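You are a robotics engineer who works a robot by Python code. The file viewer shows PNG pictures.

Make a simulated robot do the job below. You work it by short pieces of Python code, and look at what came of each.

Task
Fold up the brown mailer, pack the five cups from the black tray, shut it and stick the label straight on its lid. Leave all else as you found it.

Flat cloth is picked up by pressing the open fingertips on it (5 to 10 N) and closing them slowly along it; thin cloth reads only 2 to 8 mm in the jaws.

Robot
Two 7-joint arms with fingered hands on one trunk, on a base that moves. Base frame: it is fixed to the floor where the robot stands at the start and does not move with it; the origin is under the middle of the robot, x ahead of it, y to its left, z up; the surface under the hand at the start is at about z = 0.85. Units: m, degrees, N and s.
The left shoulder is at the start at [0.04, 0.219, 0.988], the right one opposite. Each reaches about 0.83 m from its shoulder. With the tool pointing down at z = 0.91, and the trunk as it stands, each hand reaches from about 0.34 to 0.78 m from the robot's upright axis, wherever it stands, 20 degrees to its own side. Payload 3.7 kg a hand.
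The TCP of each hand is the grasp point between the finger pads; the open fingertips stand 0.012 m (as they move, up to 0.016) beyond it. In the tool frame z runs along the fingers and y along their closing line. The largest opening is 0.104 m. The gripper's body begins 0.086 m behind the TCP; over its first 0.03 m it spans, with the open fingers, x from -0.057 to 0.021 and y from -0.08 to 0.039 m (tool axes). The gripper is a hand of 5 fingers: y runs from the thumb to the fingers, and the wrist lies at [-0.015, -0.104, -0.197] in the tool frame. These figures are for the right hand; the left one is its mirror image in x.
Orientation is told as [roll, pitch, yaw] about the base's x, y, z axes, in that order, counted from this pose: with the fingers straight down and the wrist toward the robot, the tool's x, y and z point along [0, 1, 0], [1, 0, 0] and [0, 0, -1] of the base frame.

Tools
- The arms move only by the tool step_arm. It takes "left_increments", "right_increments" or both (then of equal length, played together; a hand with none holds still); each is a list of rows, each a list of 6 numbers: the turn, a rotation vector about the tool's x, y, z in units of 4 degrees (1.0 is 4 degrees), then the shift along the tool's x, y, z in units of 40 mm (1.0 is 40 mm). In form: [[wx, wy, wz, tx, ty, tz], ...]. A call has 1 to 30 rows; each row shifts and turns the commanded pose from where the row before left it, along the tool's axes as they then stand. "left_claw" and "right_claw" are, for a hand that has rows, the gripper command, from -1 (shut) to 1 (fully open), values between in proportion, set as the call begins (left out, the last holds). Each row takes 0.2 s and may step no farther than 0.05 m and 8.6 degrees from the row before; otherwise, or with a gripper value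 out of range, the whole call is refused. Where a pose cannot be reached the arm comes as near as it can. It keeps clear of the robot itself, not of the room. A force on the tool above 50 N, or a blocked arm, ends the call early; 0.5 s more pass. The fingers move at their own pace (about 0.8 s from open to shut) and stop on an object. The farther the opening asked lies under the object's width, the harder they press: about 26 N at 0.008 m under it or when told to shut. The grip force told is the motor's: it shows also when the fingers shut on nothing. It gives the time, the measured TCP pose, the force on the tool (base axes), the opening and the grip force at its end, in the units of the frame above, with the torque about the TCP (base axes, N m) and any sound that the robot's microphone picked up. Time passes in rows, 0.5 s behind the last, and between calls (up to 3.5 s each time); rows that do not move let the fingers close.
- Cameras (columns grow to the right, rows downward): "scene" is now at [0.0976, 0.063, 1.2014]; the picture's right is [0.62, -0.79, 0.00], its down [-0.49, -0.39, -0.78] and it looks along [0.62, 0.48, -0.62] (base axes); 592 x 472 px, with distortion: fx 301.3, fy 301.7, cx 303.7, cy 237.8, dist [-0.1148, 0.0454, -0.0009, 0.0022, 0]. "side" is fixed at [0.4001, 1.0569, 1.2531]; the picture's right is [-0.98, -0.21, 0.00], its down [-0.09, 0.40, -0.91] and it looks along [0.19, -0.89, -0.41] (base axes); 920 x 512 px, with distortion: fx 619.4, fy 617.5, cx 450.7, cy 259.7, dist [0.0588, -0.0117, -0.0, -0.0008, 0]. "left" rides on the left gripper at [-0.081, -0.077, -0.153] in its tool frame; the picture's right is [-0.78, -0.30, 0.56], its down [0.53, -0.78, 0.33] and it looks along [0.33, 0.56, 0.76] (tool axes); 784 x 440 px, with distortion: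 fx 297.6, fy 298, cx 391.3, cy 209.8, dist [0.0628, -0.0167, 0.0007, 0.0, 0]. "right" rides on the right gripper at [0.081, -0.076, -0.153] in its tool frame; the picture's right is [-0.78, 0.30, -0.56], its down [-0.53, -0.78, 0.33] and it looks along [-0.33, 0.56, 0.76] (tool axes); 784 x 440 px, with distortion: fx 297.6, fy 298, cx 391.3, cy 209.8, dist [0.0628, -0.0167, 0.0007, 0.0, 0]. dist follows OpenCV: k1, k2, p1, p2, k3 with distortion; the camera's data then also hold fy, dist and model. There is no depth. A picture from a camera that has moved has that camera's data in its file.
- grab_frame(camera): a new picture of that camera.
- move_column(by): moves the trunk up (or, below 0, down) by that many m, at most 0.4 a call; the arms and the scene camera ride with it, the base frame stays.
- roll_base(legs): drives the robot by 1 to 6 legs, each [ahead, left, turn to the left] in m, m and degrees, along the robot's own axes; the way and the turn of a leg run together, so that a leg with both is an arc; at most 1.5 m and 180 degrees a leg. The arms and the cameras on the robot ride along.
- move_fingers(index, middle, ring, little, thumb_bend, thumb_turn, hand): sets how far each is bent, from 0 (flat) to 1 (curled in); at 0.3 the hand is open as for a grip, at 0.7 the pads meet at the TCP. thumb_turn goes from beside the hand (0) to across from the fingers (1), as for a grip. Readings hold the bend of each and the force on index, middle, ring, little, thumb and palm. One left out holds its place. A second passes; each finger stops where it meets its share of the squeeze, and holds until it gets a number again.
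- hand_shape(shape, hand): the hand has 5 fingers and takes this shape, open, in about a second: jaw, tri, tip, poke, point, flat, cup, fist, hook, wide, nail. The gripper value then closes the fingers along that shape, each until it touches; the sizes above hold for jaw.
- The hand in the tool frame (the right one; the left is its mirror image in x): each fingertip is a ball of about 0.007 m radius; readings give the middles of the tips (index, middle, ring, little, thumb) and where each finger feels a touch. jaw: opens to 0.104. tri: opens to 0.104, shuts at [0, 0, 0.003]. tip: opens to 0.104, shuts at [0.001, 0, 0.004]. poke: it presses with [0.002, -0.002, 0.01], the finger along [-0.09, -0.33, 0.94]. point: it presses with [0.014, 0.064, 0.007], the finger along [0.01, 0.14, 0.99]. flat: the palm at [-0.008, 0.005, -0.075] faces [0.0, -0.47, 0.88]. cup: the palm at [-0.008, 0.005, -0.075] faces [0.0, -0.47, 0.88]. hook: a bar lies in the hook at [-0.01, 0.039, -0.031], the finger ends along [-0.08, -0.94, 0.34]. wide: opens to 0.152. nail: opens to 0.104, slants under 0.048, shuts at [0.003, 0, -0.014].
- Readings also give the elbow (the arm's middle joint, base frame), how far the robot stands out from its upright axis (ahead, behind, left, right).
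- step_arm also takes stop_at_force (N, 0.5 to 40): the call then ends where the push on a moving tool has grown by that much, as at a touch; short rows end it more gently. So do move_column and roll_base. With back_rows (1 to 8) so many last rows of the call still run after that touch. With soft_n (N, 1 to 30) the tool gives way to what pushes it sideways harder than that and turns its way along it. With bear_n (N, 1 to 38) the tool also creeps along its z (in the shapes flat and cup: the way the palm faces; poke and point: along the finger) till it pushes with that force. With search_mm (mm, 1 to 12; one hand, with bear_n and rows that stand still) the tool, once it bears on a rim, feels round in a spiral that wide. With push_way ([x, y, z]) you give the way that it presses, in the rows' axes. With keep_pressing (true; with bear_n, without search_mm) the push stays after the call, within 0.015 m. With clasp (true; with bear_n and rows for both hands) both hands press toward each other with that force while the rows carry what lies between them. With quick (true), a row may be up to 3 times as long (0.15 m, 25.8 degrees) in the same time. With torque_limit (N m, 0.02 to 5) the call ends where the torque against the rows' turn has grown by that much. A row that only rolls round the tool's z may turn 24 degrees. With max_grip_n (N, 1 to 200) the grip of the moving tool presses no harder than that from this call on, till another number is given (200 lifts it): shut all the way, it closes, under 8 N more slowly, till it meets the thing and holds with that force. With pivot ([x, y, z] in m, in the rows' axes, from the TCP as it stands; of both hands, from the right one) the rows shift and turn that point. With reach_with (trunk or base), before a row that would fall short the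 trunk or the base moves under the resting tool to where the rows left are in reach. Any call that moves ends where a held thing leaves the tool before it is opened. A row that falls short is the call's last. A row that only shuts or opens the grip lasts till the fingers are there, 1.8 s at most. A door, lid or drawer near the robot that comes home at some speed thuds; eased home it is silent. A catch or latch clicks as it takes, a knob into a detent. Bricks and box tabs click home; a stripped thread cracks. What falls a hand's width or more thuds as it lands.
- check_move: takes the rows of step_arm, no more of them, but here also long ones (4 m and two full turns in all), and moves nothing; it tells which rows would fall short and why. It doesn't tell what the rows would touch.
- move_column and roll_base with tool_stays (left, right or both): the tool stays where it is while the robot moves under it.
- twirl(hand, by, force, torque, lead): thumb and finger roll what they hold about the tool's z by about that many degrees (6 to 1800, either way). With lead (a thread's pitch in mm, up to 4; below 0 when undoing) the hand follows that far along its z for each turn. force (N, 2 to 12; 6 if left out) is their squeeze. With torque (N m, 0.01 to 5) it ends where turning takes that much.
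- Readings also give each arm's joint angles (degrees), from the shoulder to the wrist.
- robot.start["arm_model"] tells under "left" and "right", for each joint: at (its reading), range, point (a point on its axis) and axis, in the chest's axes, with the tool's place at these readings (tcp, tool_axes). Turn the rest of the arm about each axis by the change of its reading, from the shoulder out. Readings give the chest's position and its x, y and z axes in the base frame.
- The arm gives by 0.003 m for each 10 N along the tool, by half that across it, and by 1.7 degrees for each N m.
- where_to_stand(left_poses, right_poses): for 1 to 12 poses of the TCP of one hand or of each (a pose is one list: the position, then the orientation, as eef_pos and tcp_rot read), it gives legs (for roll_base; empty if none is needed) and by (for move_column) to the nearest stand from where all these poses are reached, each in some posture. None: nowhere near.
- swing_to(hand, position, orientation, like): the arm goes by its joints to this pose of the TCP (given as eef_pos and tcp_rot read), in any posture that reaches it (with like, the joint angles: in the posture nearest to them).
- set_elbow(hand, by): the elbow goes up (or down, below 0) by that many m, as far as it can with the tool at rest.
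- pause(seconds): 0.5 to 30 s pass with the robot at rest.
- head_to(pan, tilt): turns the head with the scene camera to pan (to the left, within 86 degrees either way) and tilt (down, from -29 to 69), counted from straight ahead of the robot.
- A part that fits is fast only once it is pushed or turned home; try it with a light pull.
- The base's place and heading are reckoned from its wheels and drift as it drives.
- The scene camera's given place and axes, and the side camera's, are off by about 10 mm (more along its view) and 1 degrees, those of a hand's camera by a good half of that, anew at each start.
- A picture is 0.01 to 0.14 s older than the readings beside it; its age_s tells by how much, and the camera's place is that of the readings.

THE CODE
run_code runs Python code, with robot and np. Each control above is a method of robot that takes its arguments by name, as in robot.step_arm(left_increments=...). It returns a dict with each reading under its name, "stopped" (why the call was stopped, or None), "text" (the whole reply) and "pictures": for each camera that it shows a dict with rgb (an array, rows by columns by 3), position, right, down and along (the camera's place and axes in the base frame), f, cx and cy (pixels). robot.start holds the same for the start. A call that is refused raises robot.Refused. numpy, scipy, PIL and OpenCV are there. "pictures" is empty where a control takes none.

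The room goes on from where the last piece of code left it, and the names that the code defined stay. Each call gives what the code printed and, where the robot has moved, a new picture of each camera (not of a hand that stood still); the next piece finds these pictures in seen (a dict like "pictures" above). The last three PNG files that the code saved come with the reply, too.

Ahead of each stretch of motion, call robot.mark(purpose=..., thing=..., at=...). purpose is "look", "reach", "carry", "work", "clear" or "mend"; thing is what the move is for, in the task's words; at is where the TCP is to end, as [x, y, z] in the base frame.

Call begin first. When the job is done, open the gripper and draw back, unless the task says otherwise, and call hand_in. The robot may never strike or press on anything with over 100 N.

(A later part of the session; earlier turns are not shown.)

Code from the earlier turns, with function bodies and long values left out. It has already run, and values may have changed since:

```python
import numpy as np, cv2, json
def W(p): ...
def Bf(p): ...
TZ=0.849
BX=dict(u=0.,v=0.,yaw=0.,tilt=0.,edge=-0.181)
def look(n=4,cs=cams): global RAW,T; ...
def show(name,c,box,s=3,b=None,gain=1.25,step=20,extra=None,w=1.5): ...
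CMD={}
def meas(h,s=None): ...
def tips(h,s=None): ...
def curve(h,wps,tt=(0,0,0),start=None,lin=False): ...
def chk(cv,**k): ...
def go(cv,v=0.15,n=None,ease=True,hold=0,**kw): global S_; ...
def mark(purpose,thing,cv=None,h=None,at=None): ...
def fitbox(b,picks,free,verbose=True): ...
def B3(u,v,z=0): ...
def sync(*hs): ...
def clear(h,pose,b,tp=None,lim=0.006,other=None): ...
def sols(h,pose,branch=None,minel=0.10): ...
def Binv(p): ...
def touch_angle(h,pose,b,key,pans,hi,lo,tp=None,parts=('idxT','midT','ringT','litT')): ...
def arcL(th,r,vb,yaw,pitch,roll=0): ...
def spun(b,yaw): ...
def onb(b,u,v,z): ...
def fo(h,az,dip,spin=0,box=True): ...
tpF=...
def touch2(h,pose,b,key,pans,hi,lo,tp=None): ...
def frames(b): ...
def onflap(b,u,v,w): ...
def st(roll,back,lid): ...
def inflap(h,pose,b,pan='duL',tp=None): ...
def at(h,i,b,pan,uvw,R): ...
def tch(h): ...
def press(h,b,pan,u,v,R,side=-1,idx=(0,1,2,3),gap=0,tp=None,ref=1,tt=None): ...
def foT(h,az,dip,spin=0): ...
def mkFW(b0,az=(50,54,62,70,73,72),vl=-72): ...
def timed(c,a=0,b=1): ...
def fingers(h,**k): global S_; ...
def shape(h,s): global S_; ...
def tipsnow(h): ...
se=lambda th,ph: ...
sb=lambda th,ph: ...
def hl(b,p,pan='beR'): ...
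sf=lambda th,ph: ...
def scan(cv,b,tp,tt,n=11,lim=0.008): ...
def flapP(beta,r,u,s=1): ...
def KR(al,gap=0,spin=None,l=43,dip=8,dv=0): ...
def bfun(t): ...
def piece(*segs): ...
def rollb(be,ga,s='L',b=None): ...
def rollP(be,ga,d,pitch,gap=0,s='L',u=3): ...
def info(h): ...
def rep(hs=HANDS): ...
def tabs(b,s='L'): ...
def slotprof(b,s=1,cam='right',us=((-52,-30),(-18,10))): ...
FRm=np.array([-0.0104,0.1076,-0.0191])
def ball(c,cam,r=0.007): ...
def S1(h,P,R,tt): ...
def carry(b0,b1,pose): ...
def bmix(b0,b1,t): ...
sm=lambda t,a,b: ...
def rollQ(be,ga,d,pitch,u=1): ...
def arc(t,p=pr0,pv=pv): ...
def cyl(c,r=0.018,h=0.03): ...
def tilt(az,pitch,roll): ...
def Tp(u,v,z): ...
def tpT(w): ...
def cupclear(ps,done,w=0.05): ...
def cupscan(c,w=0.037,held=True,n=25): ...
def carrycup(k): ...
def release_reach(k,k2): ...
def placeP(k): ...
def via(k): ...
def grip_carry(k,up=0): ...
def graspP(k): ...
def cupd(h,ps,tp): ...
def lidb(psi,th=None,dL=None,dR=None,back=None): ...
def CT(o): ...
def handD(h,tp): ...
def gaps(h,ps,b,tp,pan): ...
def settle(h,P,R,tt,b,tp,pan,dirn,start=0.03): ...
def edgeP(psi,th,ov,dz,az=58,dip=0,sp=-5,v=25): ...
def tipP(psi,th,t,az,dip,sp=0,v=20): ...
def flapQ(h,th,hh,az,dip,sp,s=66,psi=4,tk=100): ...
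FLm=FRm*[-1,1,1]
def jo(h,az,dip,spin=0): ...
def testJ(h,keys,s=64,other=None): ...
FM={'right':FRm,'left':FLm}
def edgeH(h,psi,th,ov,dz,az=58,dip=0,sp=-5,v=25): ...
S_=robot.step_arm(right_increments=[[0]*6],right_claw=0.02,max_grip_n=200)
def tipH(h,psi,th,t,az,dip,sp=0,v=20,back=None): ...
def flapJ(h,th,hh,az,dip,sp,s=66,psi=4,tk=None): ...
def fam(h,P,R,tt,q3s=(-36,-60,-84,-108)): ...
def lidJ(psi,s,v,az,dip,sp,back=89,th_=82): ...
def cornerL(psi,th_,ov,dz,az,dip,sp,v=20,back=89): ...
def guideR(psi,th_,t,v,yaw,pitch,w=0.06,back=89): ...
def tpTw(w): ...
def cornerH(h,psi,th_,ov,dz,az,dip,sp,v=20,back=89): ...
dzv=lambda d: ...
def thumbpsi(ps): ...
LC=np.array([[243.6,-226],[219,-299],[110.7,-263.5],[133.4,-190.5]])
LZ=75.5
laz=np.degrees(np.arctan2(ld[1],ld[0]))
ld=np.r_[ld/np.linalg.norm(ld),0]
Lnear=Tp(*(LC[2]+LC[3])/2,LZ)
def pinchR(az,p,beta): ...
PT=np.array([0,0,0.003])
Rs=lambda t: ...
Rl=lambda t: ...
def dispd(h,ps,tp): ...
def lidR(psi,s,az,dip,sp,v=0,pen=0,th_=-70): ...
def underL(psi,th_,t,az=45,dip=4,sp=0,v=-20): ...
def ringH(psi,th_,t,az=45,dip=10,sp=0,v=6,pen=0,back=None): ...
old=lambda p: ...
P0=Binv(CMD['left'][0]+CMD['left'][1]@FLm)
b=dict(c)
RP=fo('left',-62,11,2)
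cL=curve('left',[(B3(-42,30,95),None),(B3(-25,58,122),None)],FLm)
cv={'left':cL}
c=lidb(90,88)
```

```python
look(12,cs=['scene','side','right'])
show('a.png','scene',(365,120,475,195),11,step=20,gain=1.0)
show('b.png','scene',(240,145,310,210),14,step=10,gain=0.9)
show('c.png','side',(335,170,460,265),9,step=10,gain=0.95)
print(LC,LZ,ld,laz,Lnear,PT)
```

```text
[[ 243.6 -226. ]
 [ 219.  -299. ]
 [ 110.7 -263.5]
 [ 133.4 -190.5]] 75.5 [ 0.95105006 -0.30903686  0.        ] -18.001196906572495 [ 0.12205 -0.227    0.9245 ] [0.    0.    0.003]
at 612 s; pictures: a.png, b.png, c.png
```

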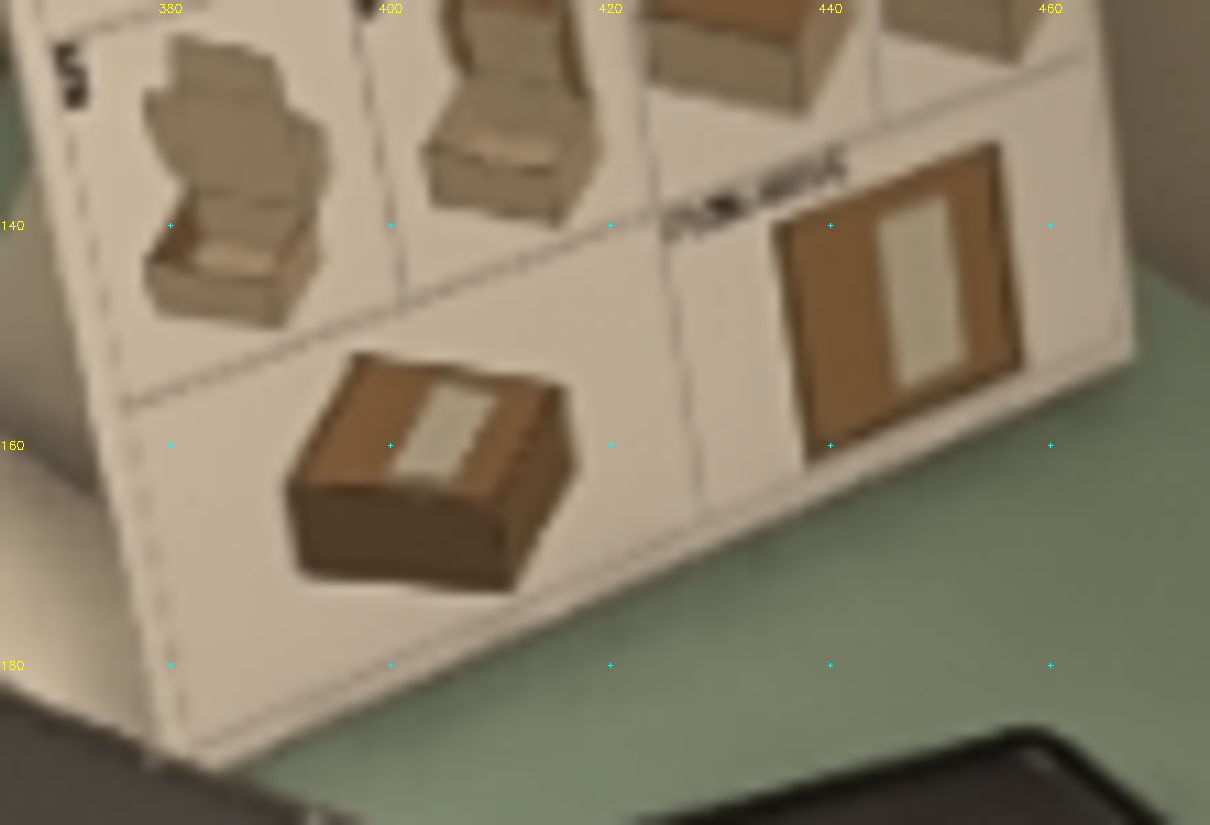

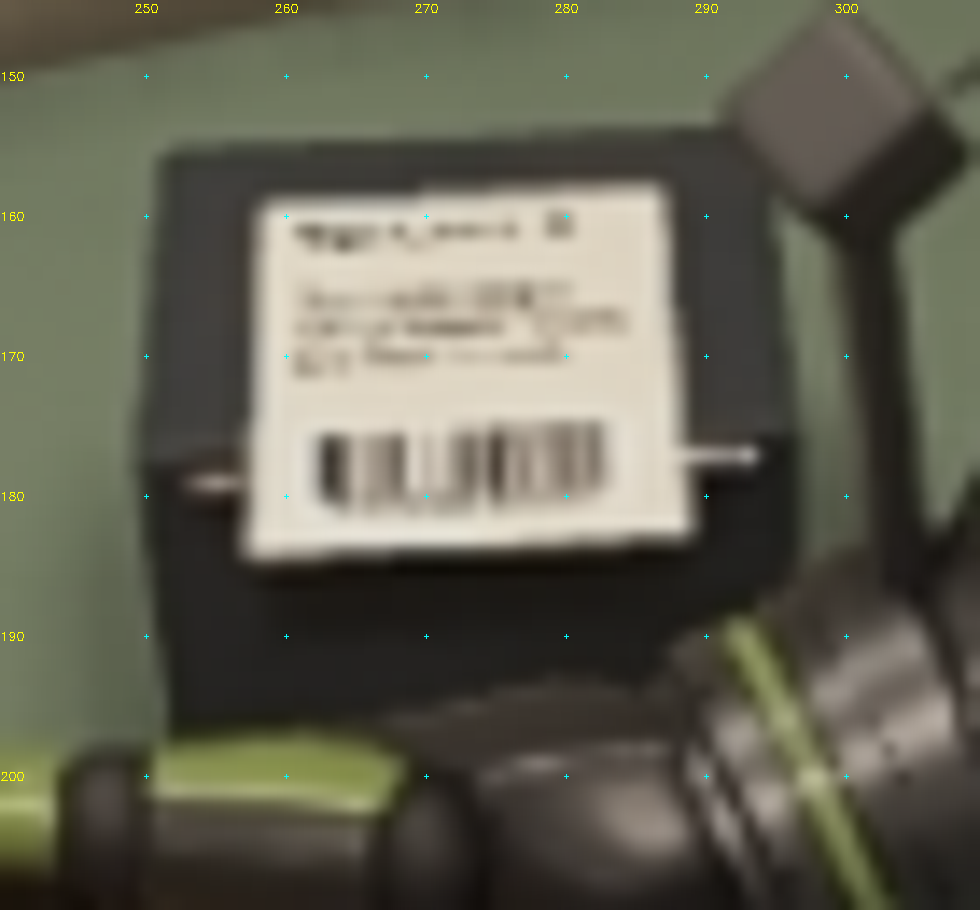

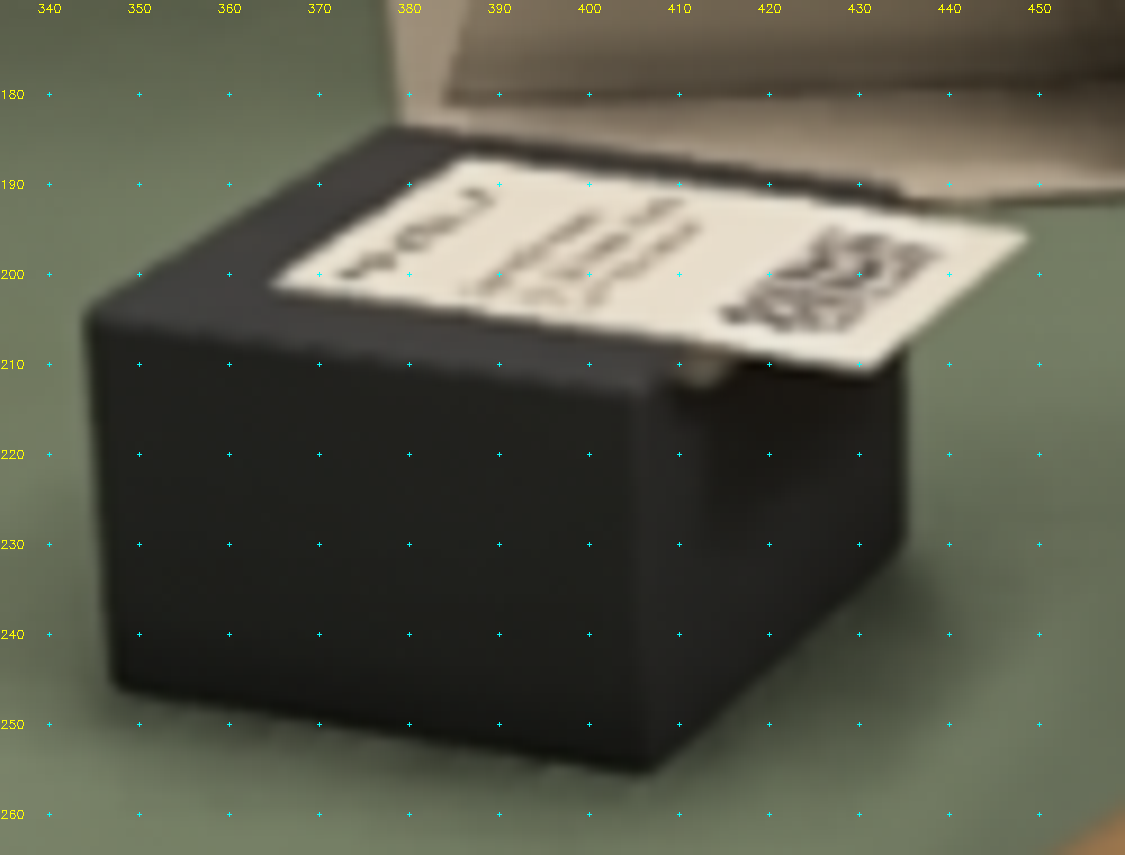

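```python
BX.update(lid=88,tuck=88); sync('left','right')
Rk=pinchR(laz,52,30); Pk=Lnear+ld*0.014
Ppre=Tp(68,-222,103)
cR=curve('right',[(B3(104,14,70),fo('right',96,19,84)),(B3(125,2,108),fo('right',88,18,70)),(B3(168,-45,155),fo('right',70,10,50)),(Ppre+Rk@FRm,Rk)],FRm)
cv={'right':cR}
scan(cv,BX,tpF,FM,n=11)
for t in np.linspace(0,1,9): print(dispd('right',cR[0](t),tpF['right']))
chk(cv,v=0.15)
tpT=np.array([[0.0085,0.0583,0.0034],[-0.0085,0.0596,0.0033],[-0.0246,-0.0072,-0.0519],[-0.0378,-0.0092,-0.0573],[0.0077,-0.0542,0.0038]])
```

```text
0.00 r [92, 17, 44] {'idxT/back': 6, 'ringT/back': 7, 'idxT/lid': 7, 'litT/table': 7} 43
0.10 r [108, 12, 79] {} 50
0.20 r [124, 3, 107] {} 55
0.30 r [142, -14, 130] {} 60
0.40 r [161, -36, 149] {} 55
0.50 r [175, -55, 161] {} 49
0.60 r [187, -73, 171] {} 44
0.70 r [198, -90, 181] {} 41
0.80 r [208, -106, 188] {} 39
0.90 r [217, -121, 193] {} 40
1.00 r [225, -134, 195] {} 43
(('flange', np.float64(79.1)), ('flange', np.float64(100.5)))
(('lit', np.float64(70.0)), ('lit', np.float64(96.8)))
(('lit', np.float64(58.1)), ('lit', np.float64(84.0)))
(('litT', np.float64(51.9)), ('litT', np.float64(76.0)))
(('litT', np.float64(56.8)), ('litT', np.float64(75.9)))
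(('litT', np.float64(66.1)), ('litT', np.float64(81.2)))
(('litT', np.float64(75.1)), ('litT', np.float64(87.1)))
(('litT', np.float64(84.3)), ('litT', np.float64(91.4)))
(('litT', np.float64(91.6)), ('litT', np.float64(93.6)))
rows 16 every row is in reach
right fingertips at the last pose, as now bent (base frame): [[0.599, 0.126, 1.046], [0.615, 0.107, 1.045], [0.612, 0.085, 1.032], [0.595, 0.062, 1.015], [0.552, 0.148, 1.035]]
at 612 s; pictures: scene, side
```

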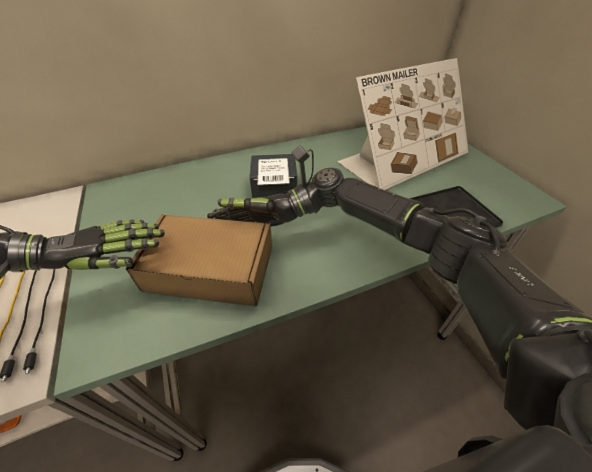

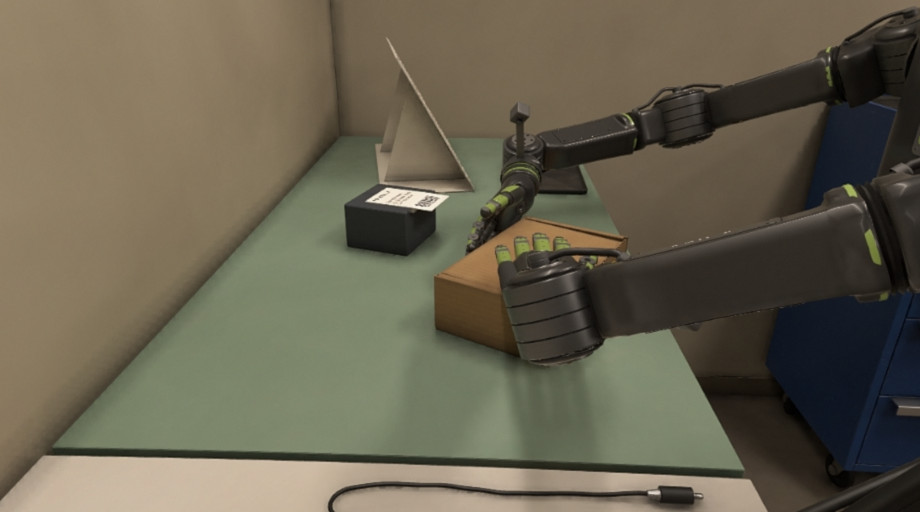

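```python
robot.mark(purpose='reach',thing='label',at=[round(float(x),4) for x in W(Pk-Rk@PT)])
print(clear('right',(Ppre,Rk),BX,tpT,lim=0.02))
go(cv,v=0.15); shape('right','tri')
look(4)
L=[np.array([Tp(*LC[i%4],LZ) for i in range(5)])]
show('a.png','right',(150,0,650,330),2.4,b=None,step=50,extra=L,gain=1.0)
show('b.png','side',(335,120,560,280),5,step=20,gain=1.0,extra=L)
```

```text
{}
t 615.6 stopped: None {}
  left tcp [-22.5 114.6  56.7] err [-0.1  0.1 -0.1] 0.0deg F [-0.   1.1  0.5] ff [0.0, 0.0, 0.0, 0.0, 0.1, 0.1] open 0.0001 q [91, 34, -122, 55, 3, 67, 73] elb z 0.30
  right tcp [  67.3 -222.1  102.6] err [-0.7 -0.1 -0.4] 0.2deg F [-0.8 -0.2  0.7] ff [0.1, 0.1, 0.0, 0.0, 0.1, 0.0] open 0.0959 q [24, 32, -28, 100, -26, -28, 80] elb z 0.06
t 616.5 stopped: None {}
  right tcp [  67.3 -222.   102.9] err [-0.7 -0.  -0.1] 0.2deg F [ 0.3 -0.2  0.5] ff [0.0, 0.0, 0.0, 0.0, 0.0, 0.0] open 0.0964 q [24, 32, -28, 100, -26, -28, 80] elb z 0.06
[[0.0087, 0.0593, 0.0018], [-0.0098, 0.0596, 0.0035], [-0.0258, -0.0074, -0.0495], [-0.0356, -0.0088, -0.0577], [0.0067, -0.0535, 0.0033]] [0.31, 0.29, 0.91, 0.93, 0.32, 0.89]
at 619 s; pictures: scene, right, side, a.png, b.png
```

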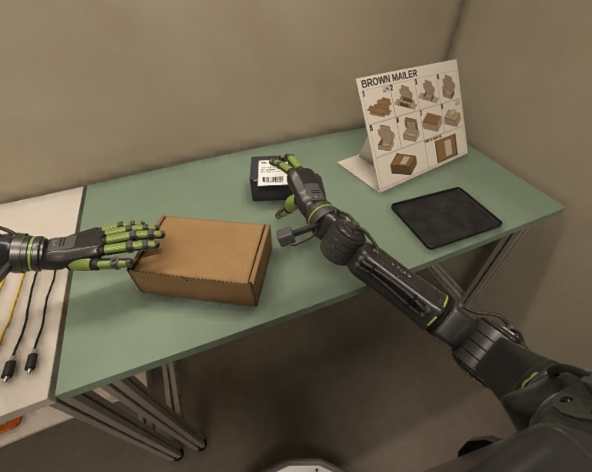

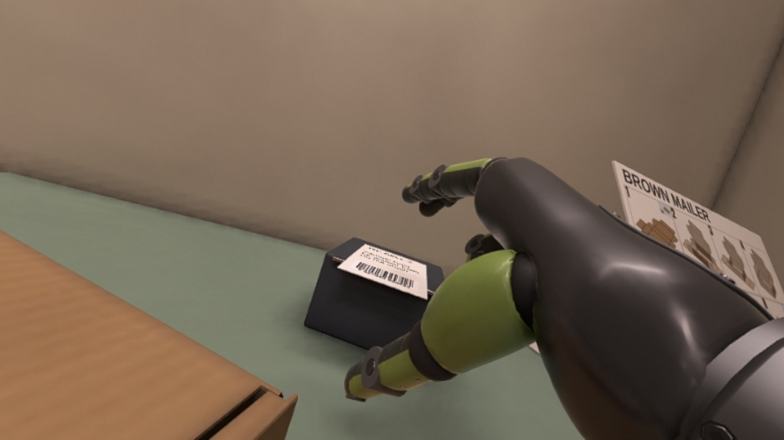

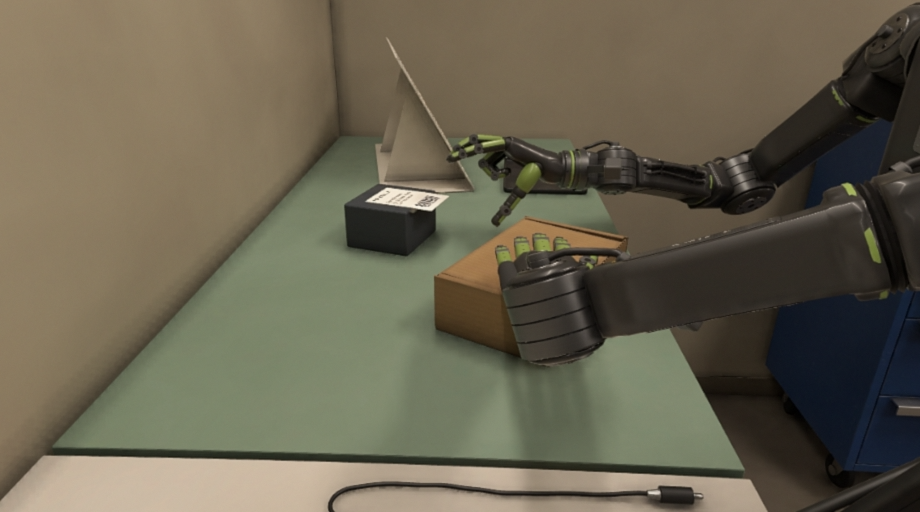

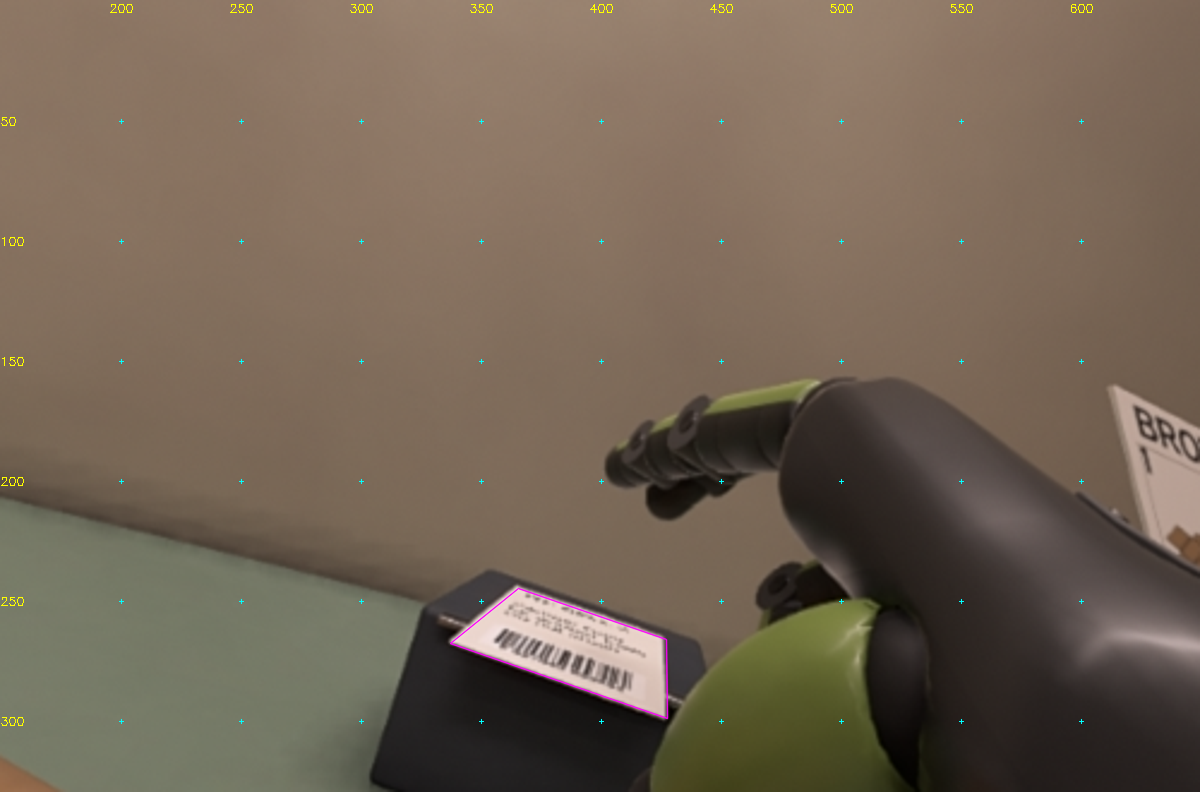

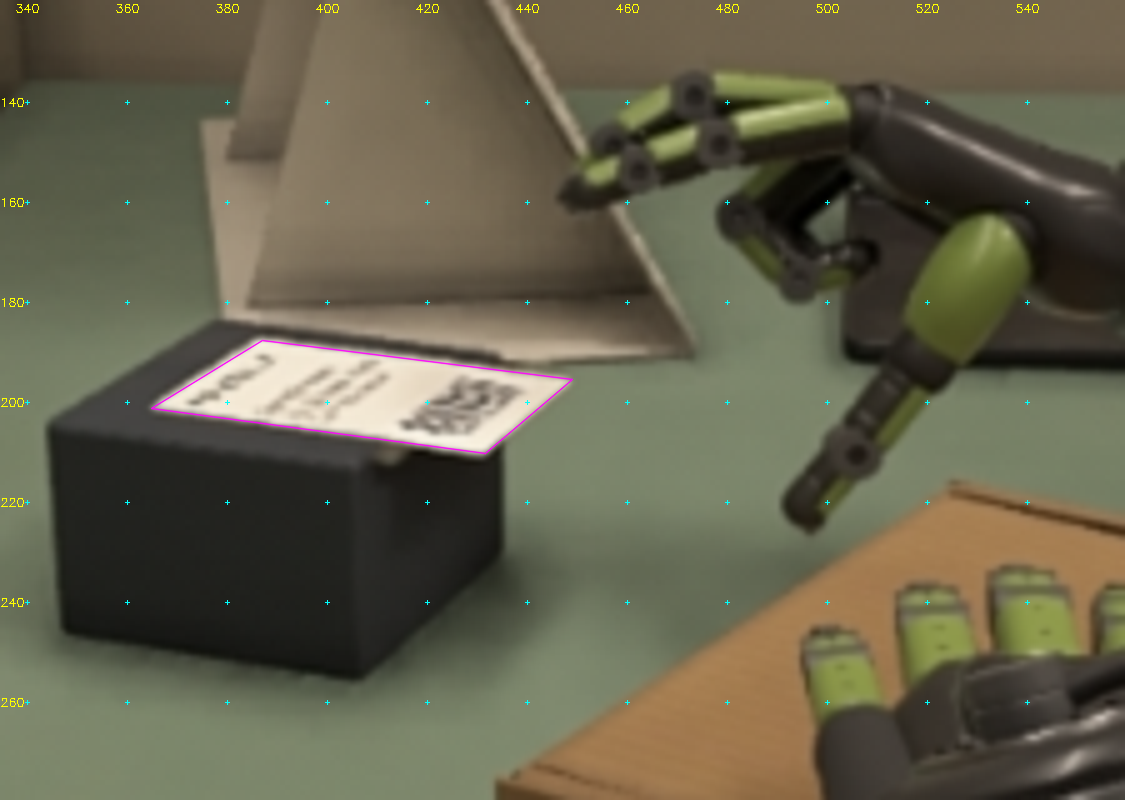

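```python
sync('right'); e=Bf(S_['right_elbow']); p,R=meas('right'); wr=p+R@[-0.015,-0.104,-0.197]
print('elbow',np.round((e-[0,0,TZ])*1e3),'wrist',np.round((wr-[0,0,TZ])*1e3))
cR=curve('right',[(Lnear-ld*0.018+[0,0,0.004],None),(Pk,Rk)],PT); cv={'right':cR}
for t in np.linspace(0,1,7):
    w=max(0.036,0.096-0.06*t*2.5); print(round(t,2),dispd('right',cR[0](t),tpTw(w)),clear('right',cR[0](t),BX,tpTw(w),lim=0.02))
pf,Rf=cR[0](1); print('wrist',np.round((pf+Rf@[-0.015,-0.104,-0.197]-[0,0,TZ])*1e3))
for s in sols('right',(pf,Rf),False,minel=-0.2)[::3][:12]: print(round(s[0]),np.round(s[1]).tolist(),np.round((s[2]-[0,0,TZ])*1e3))
chk(cv,v=0.07)
```

```text
elbow [-405. -403.   59.] wrist [-150. -269.  122.]
0.0 (('midT', np.float64(59.9)), ('midT', np.float64(71.8))) {}
0.17 (('midT', np.float64(41.4)), ('midT', np.float64(55.6))) {}
0.33 (('midT', np.float64(24.5)), ('midT', np.float64(41.9))) {}
0.5 (('midT', np.float64(14.3)), ('midT', np.float64(30.8))) {}
0.67 (('midT', np.float64(11.6)), ('midT', np.float64(21.0))) {}
0.83 (('midT', np.float64(9.8)), ('midT', np.float64(12.7))) {}
1.0 (('ring', np.float64(8.5)), ('midT', np.float64(10.6))) {}
wrist [ -85. -279.   96.]
58 [41.0, 35.0, -48.0, 80.0, -45.0, -25.0, 113.0] [-345. -414.  107.]
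53 [35.0, 30.0, -36.0, 80.0, -40.0, -20.0, 99.0] [-355. -392.   81.]
46 [31.0, 23.0, -24.0, 80.0, -27.0, -15.0, 75.0] [-364. -361.   57.]
40 [54.0, 41.0, -72.0, 80.0, -47.0, -35.0, 132.0] [-322. -439.  159.]
33 [62.0, 42.0, -84.0, 80.0, -45.0, -39.0, 139.0] [-311. -443.  185.]
28 [27.0, 5.0, 0.0, 80.0, 28.0, -15.0, -4.0] [-371. -275.   29.]
24 [27.0, 1.0, 6.0, 80.0, 37.0, -18.0, -19.0] [-370. -251.   29.]
17 [80.0, 40.0, -114.0, 80.0, -40.0, -49.0, 155.0] [-281. -435.  248.]
7 [90.0, 35.0, -132.0, 80.0, -35.0, -56.0, 165.0] [-262. -414.  287.]
rows 6 every row is in reach
right fingertips at the last pose, as now bent (base frame): [[0.664, 0.137, 0.975], [0.669, 0.122, 0.969], [0.589, 0.091, 0.943], [0.586, 0.077, 0.943], [0.594, 0.141, 0.879]]
at 621 s; pictures: scene, side
```

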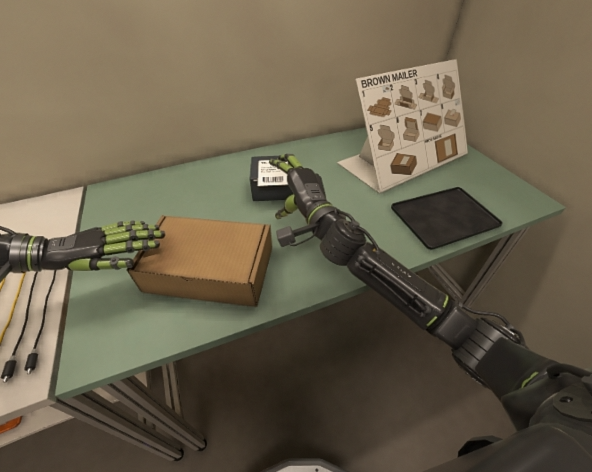

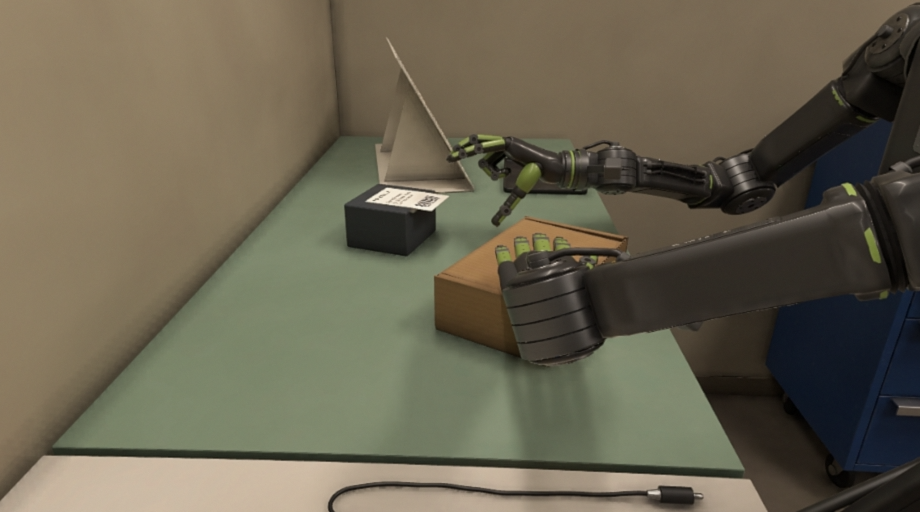

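```python
mark('reach','label',cv,'right')
go(cv,v=0.065,right_claw=-0.3); info('right')
tp=tips('right'); print(np.round(np.c_[(tp-Lnear)@ld,(tp-Lnear)@np.cross([0,0,1],ld),(tp-Lnear)[:,2]]*1e3,1))
look(4)
show('a.png','right',(250,130,550,370),4,b=None,step=50,extra=L,gain=1.0)
show('b.png','side',(350,140,510,260),7,step=20,gain=1.0,extra=L)
```

```text
t 622.4 stopped: None {}
  left tcp [-22.4 114.7  56.8] err [0.  0.2 0. ] 0.0deg F [-0.8  0.  -0.4] ff [0.0, 0.1, 0.0, 0.0, 0.0, 0.1] open 0.0001 q [91, 34, -122, 56, 3, 67, 74] elb z 0.30
  right tcp [ 134.3 -230.9   79. ] err [1.3 1.3 1.9] 0.2deg F [0.6 0.3 0.7] ff [0.0, 0.0, 0.0, 0.0, 0.1, 0.0] open 0.0359 q [32, 25, -28, 80, -31, -16, 82] elb z 0.06
[[0.0088, 0.0245, 0.0047], [-0.0087, 0.0251, 0.0036], [-0.025, -0.0071, -0.0552], [-0.036, -0.008, -0.0615], [0.0004, -0.0264, 0.0025]] [0.56, 0.57, 0.95, 0.96, 0.57, 1.0] grip 0.1
[[240.0, -90.0, 98.0], [250.0, -104.0, 94.0], [205.0, -157.0, 95.0], [207.0, -170.0, 95.0], [213.0, -104.0, 57.0]] None {}
[[ 27.6  10.2  23. ]
 [ 34.2  -5.6  18.7]
 [-19.3 -49.1  19.8]
 [-19.8 -61.8  19.1]
 [ -1.9   1.6 -18.5]]
at 622 s; pictures: scene, right, side, a.png, b.png
```

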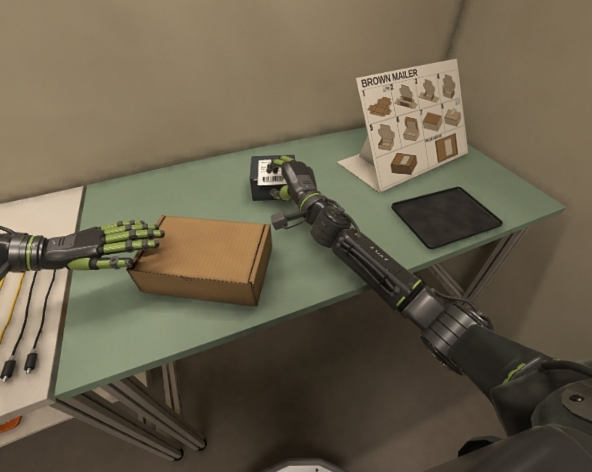

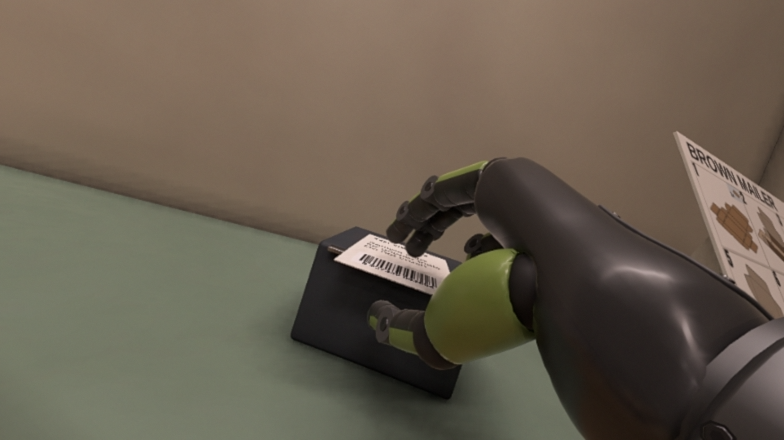

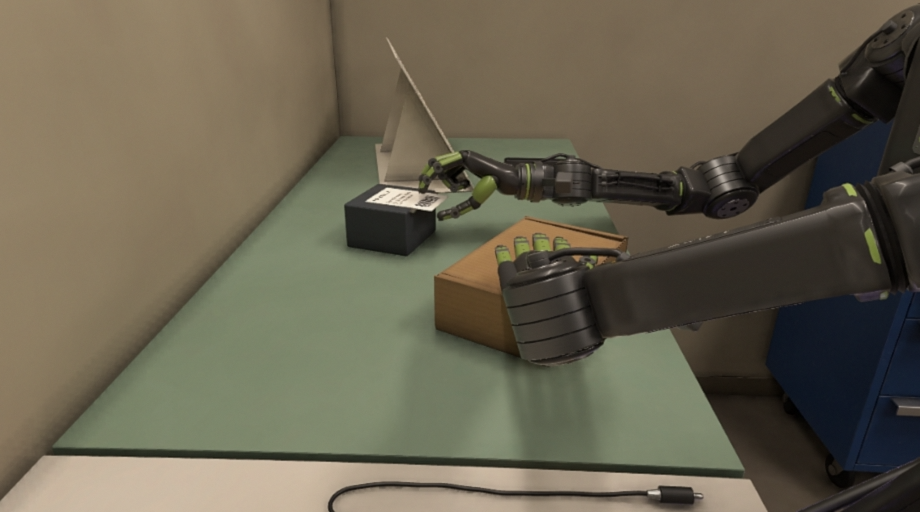

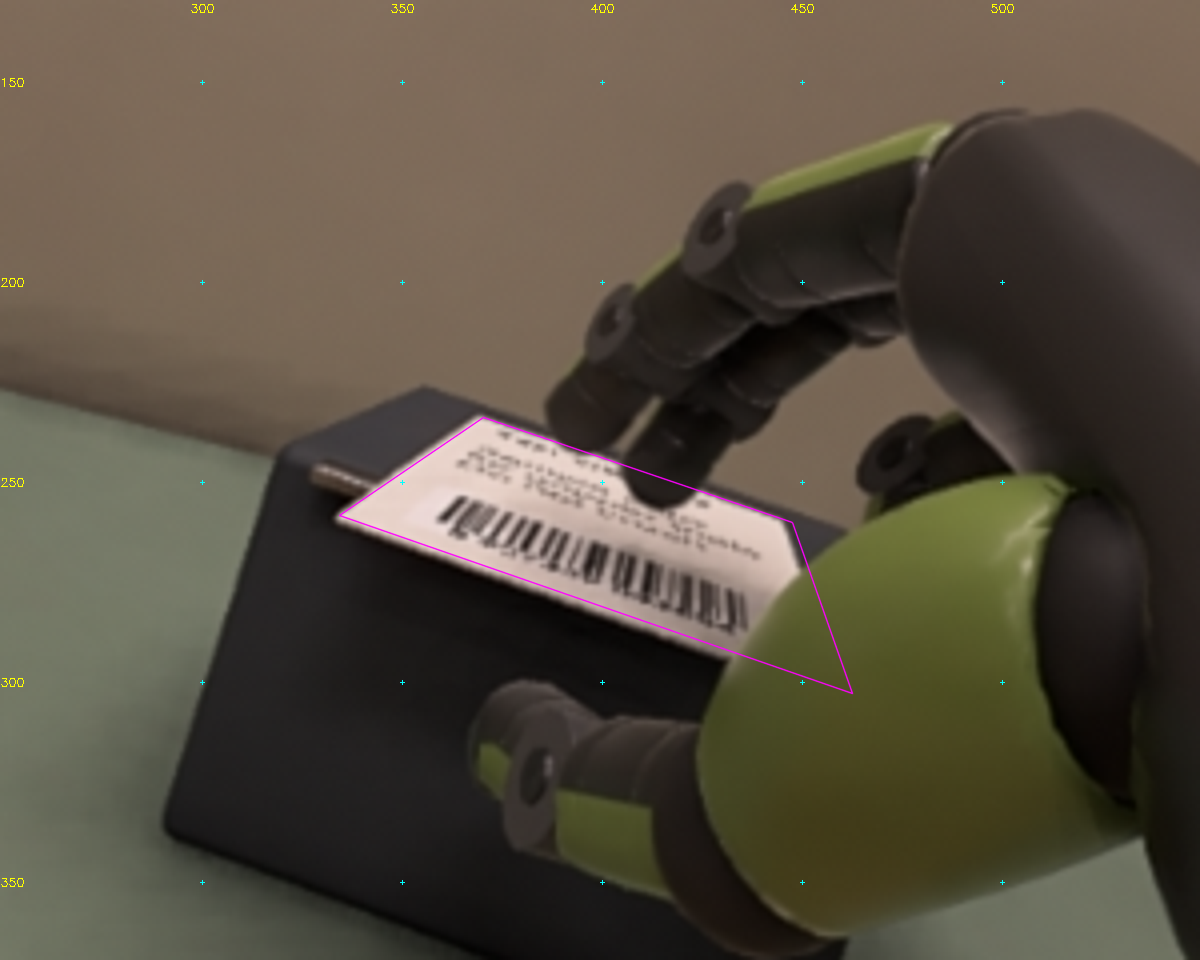

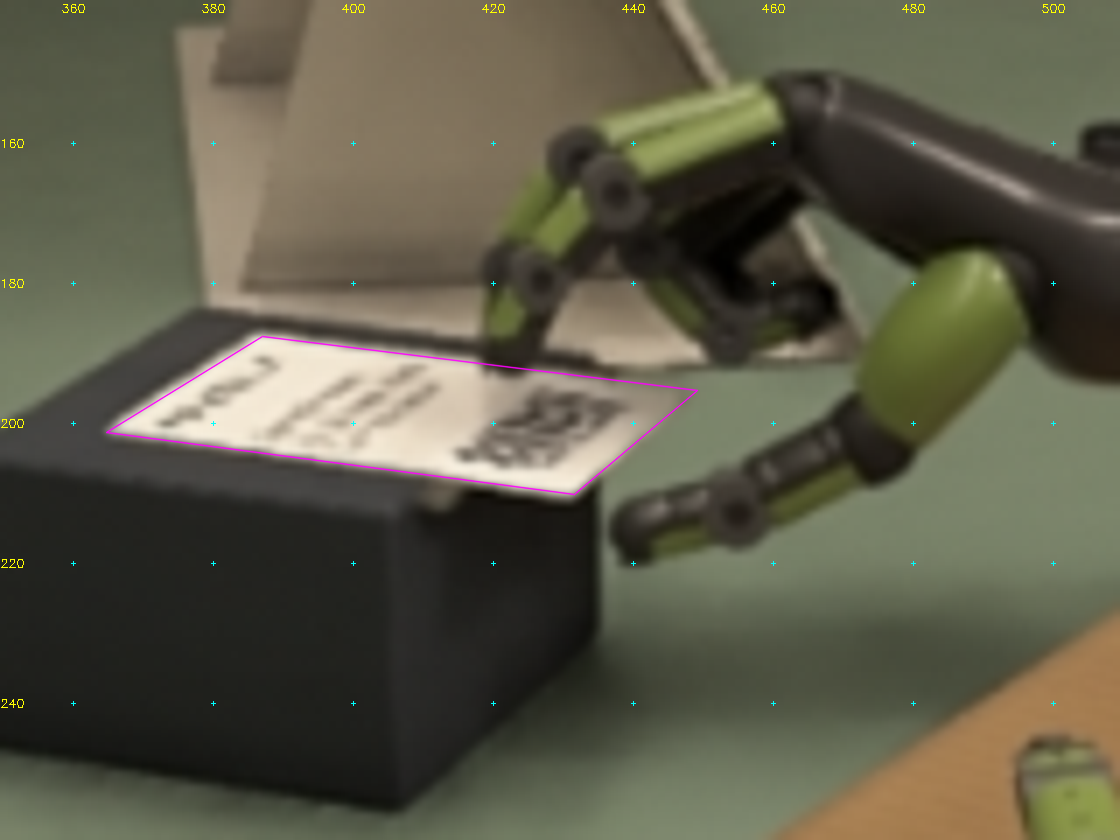

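```python
cv={'right':curve('right',[(Pk+[0,0,0.002],Rk)],PT)}
mark('reach','label',cv,'right')
go(cv,n=2,hold=3,right_claw=-1,max_grip_n=10); info('right')
tp=tips('right'); print(np.round(np.c_[(tp-Lnear)@ld,(tp-Lnear)@np.cross([0,0,1],ld),(tp-Lnear)[:,2]]*1e3,1))
look(4)
show('a.png','right',(250,130,550,370),4,b=None,step=50,extra=L,gain=1.0)
show('b.png','side',(350,140,510,260),7,step=20,gain=1.0,extra=L)
show('c.png','scene',(235,135,335,215),10,step=20,gain=1.0,extra=L)
```

```text
t 624.9 stopped: None {}
  left tcp [-22.6 114.9  56.7] err [-0.2  0.4 -0.1] 0.0deg F [ 0.   0.1 -0.5] ff [0.0, 0.0, 0.1, 0.0, 0.0, 0.0] open 0.0001 q [91, 34, -122, 56, 3, 67, 74] elb z 0.30
  right tcp [ 133.9 -231.4   81.3] err [0.9 0.7 2.2] 0.2deg F [1.3 1.1 3.6] ff [6.3, 3.5, 0.1, 0.0, 6.0, 0.0] open 0.0027 q [32, 25, -28, 80, -31, -17, 82] elb z 0.07
[[0.0088, 0.0065, 0.0038], [-0.0085, 0.0108, 0.0032], [-0.0251, -0.0069, -0.0614], [-0.0359, -0.0066, -0.0656], [-0.0001, -0.005, 0.0019]] [0.7, 0.68, 0.99, 1.0, 0.71, 1.0] grip 9.9
[[229.0, -93.0, 87.0], [241.0, -107.0, 86.0], [202.0, -162.0, 101.0], [206.0, -173.0, 100.0], [226.0, -103.0, 76.0]] [[0.0075, 0.0021, 0.0062], [-0.0123, 0.0081, 0.0086], None, None, [0.0019, -0.0004, -0.0029]] {}
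[[ 15.7   9.   11.6]
 [ 24.8  -6.3  10. ]
 [-23.6 -53.   25.2]
 [-22.  -64.5  24.4]
 [ 10.9   0.3   0.8]]
at 625 s; pictures: scene, right, side, a.png, b.png, c.png
```

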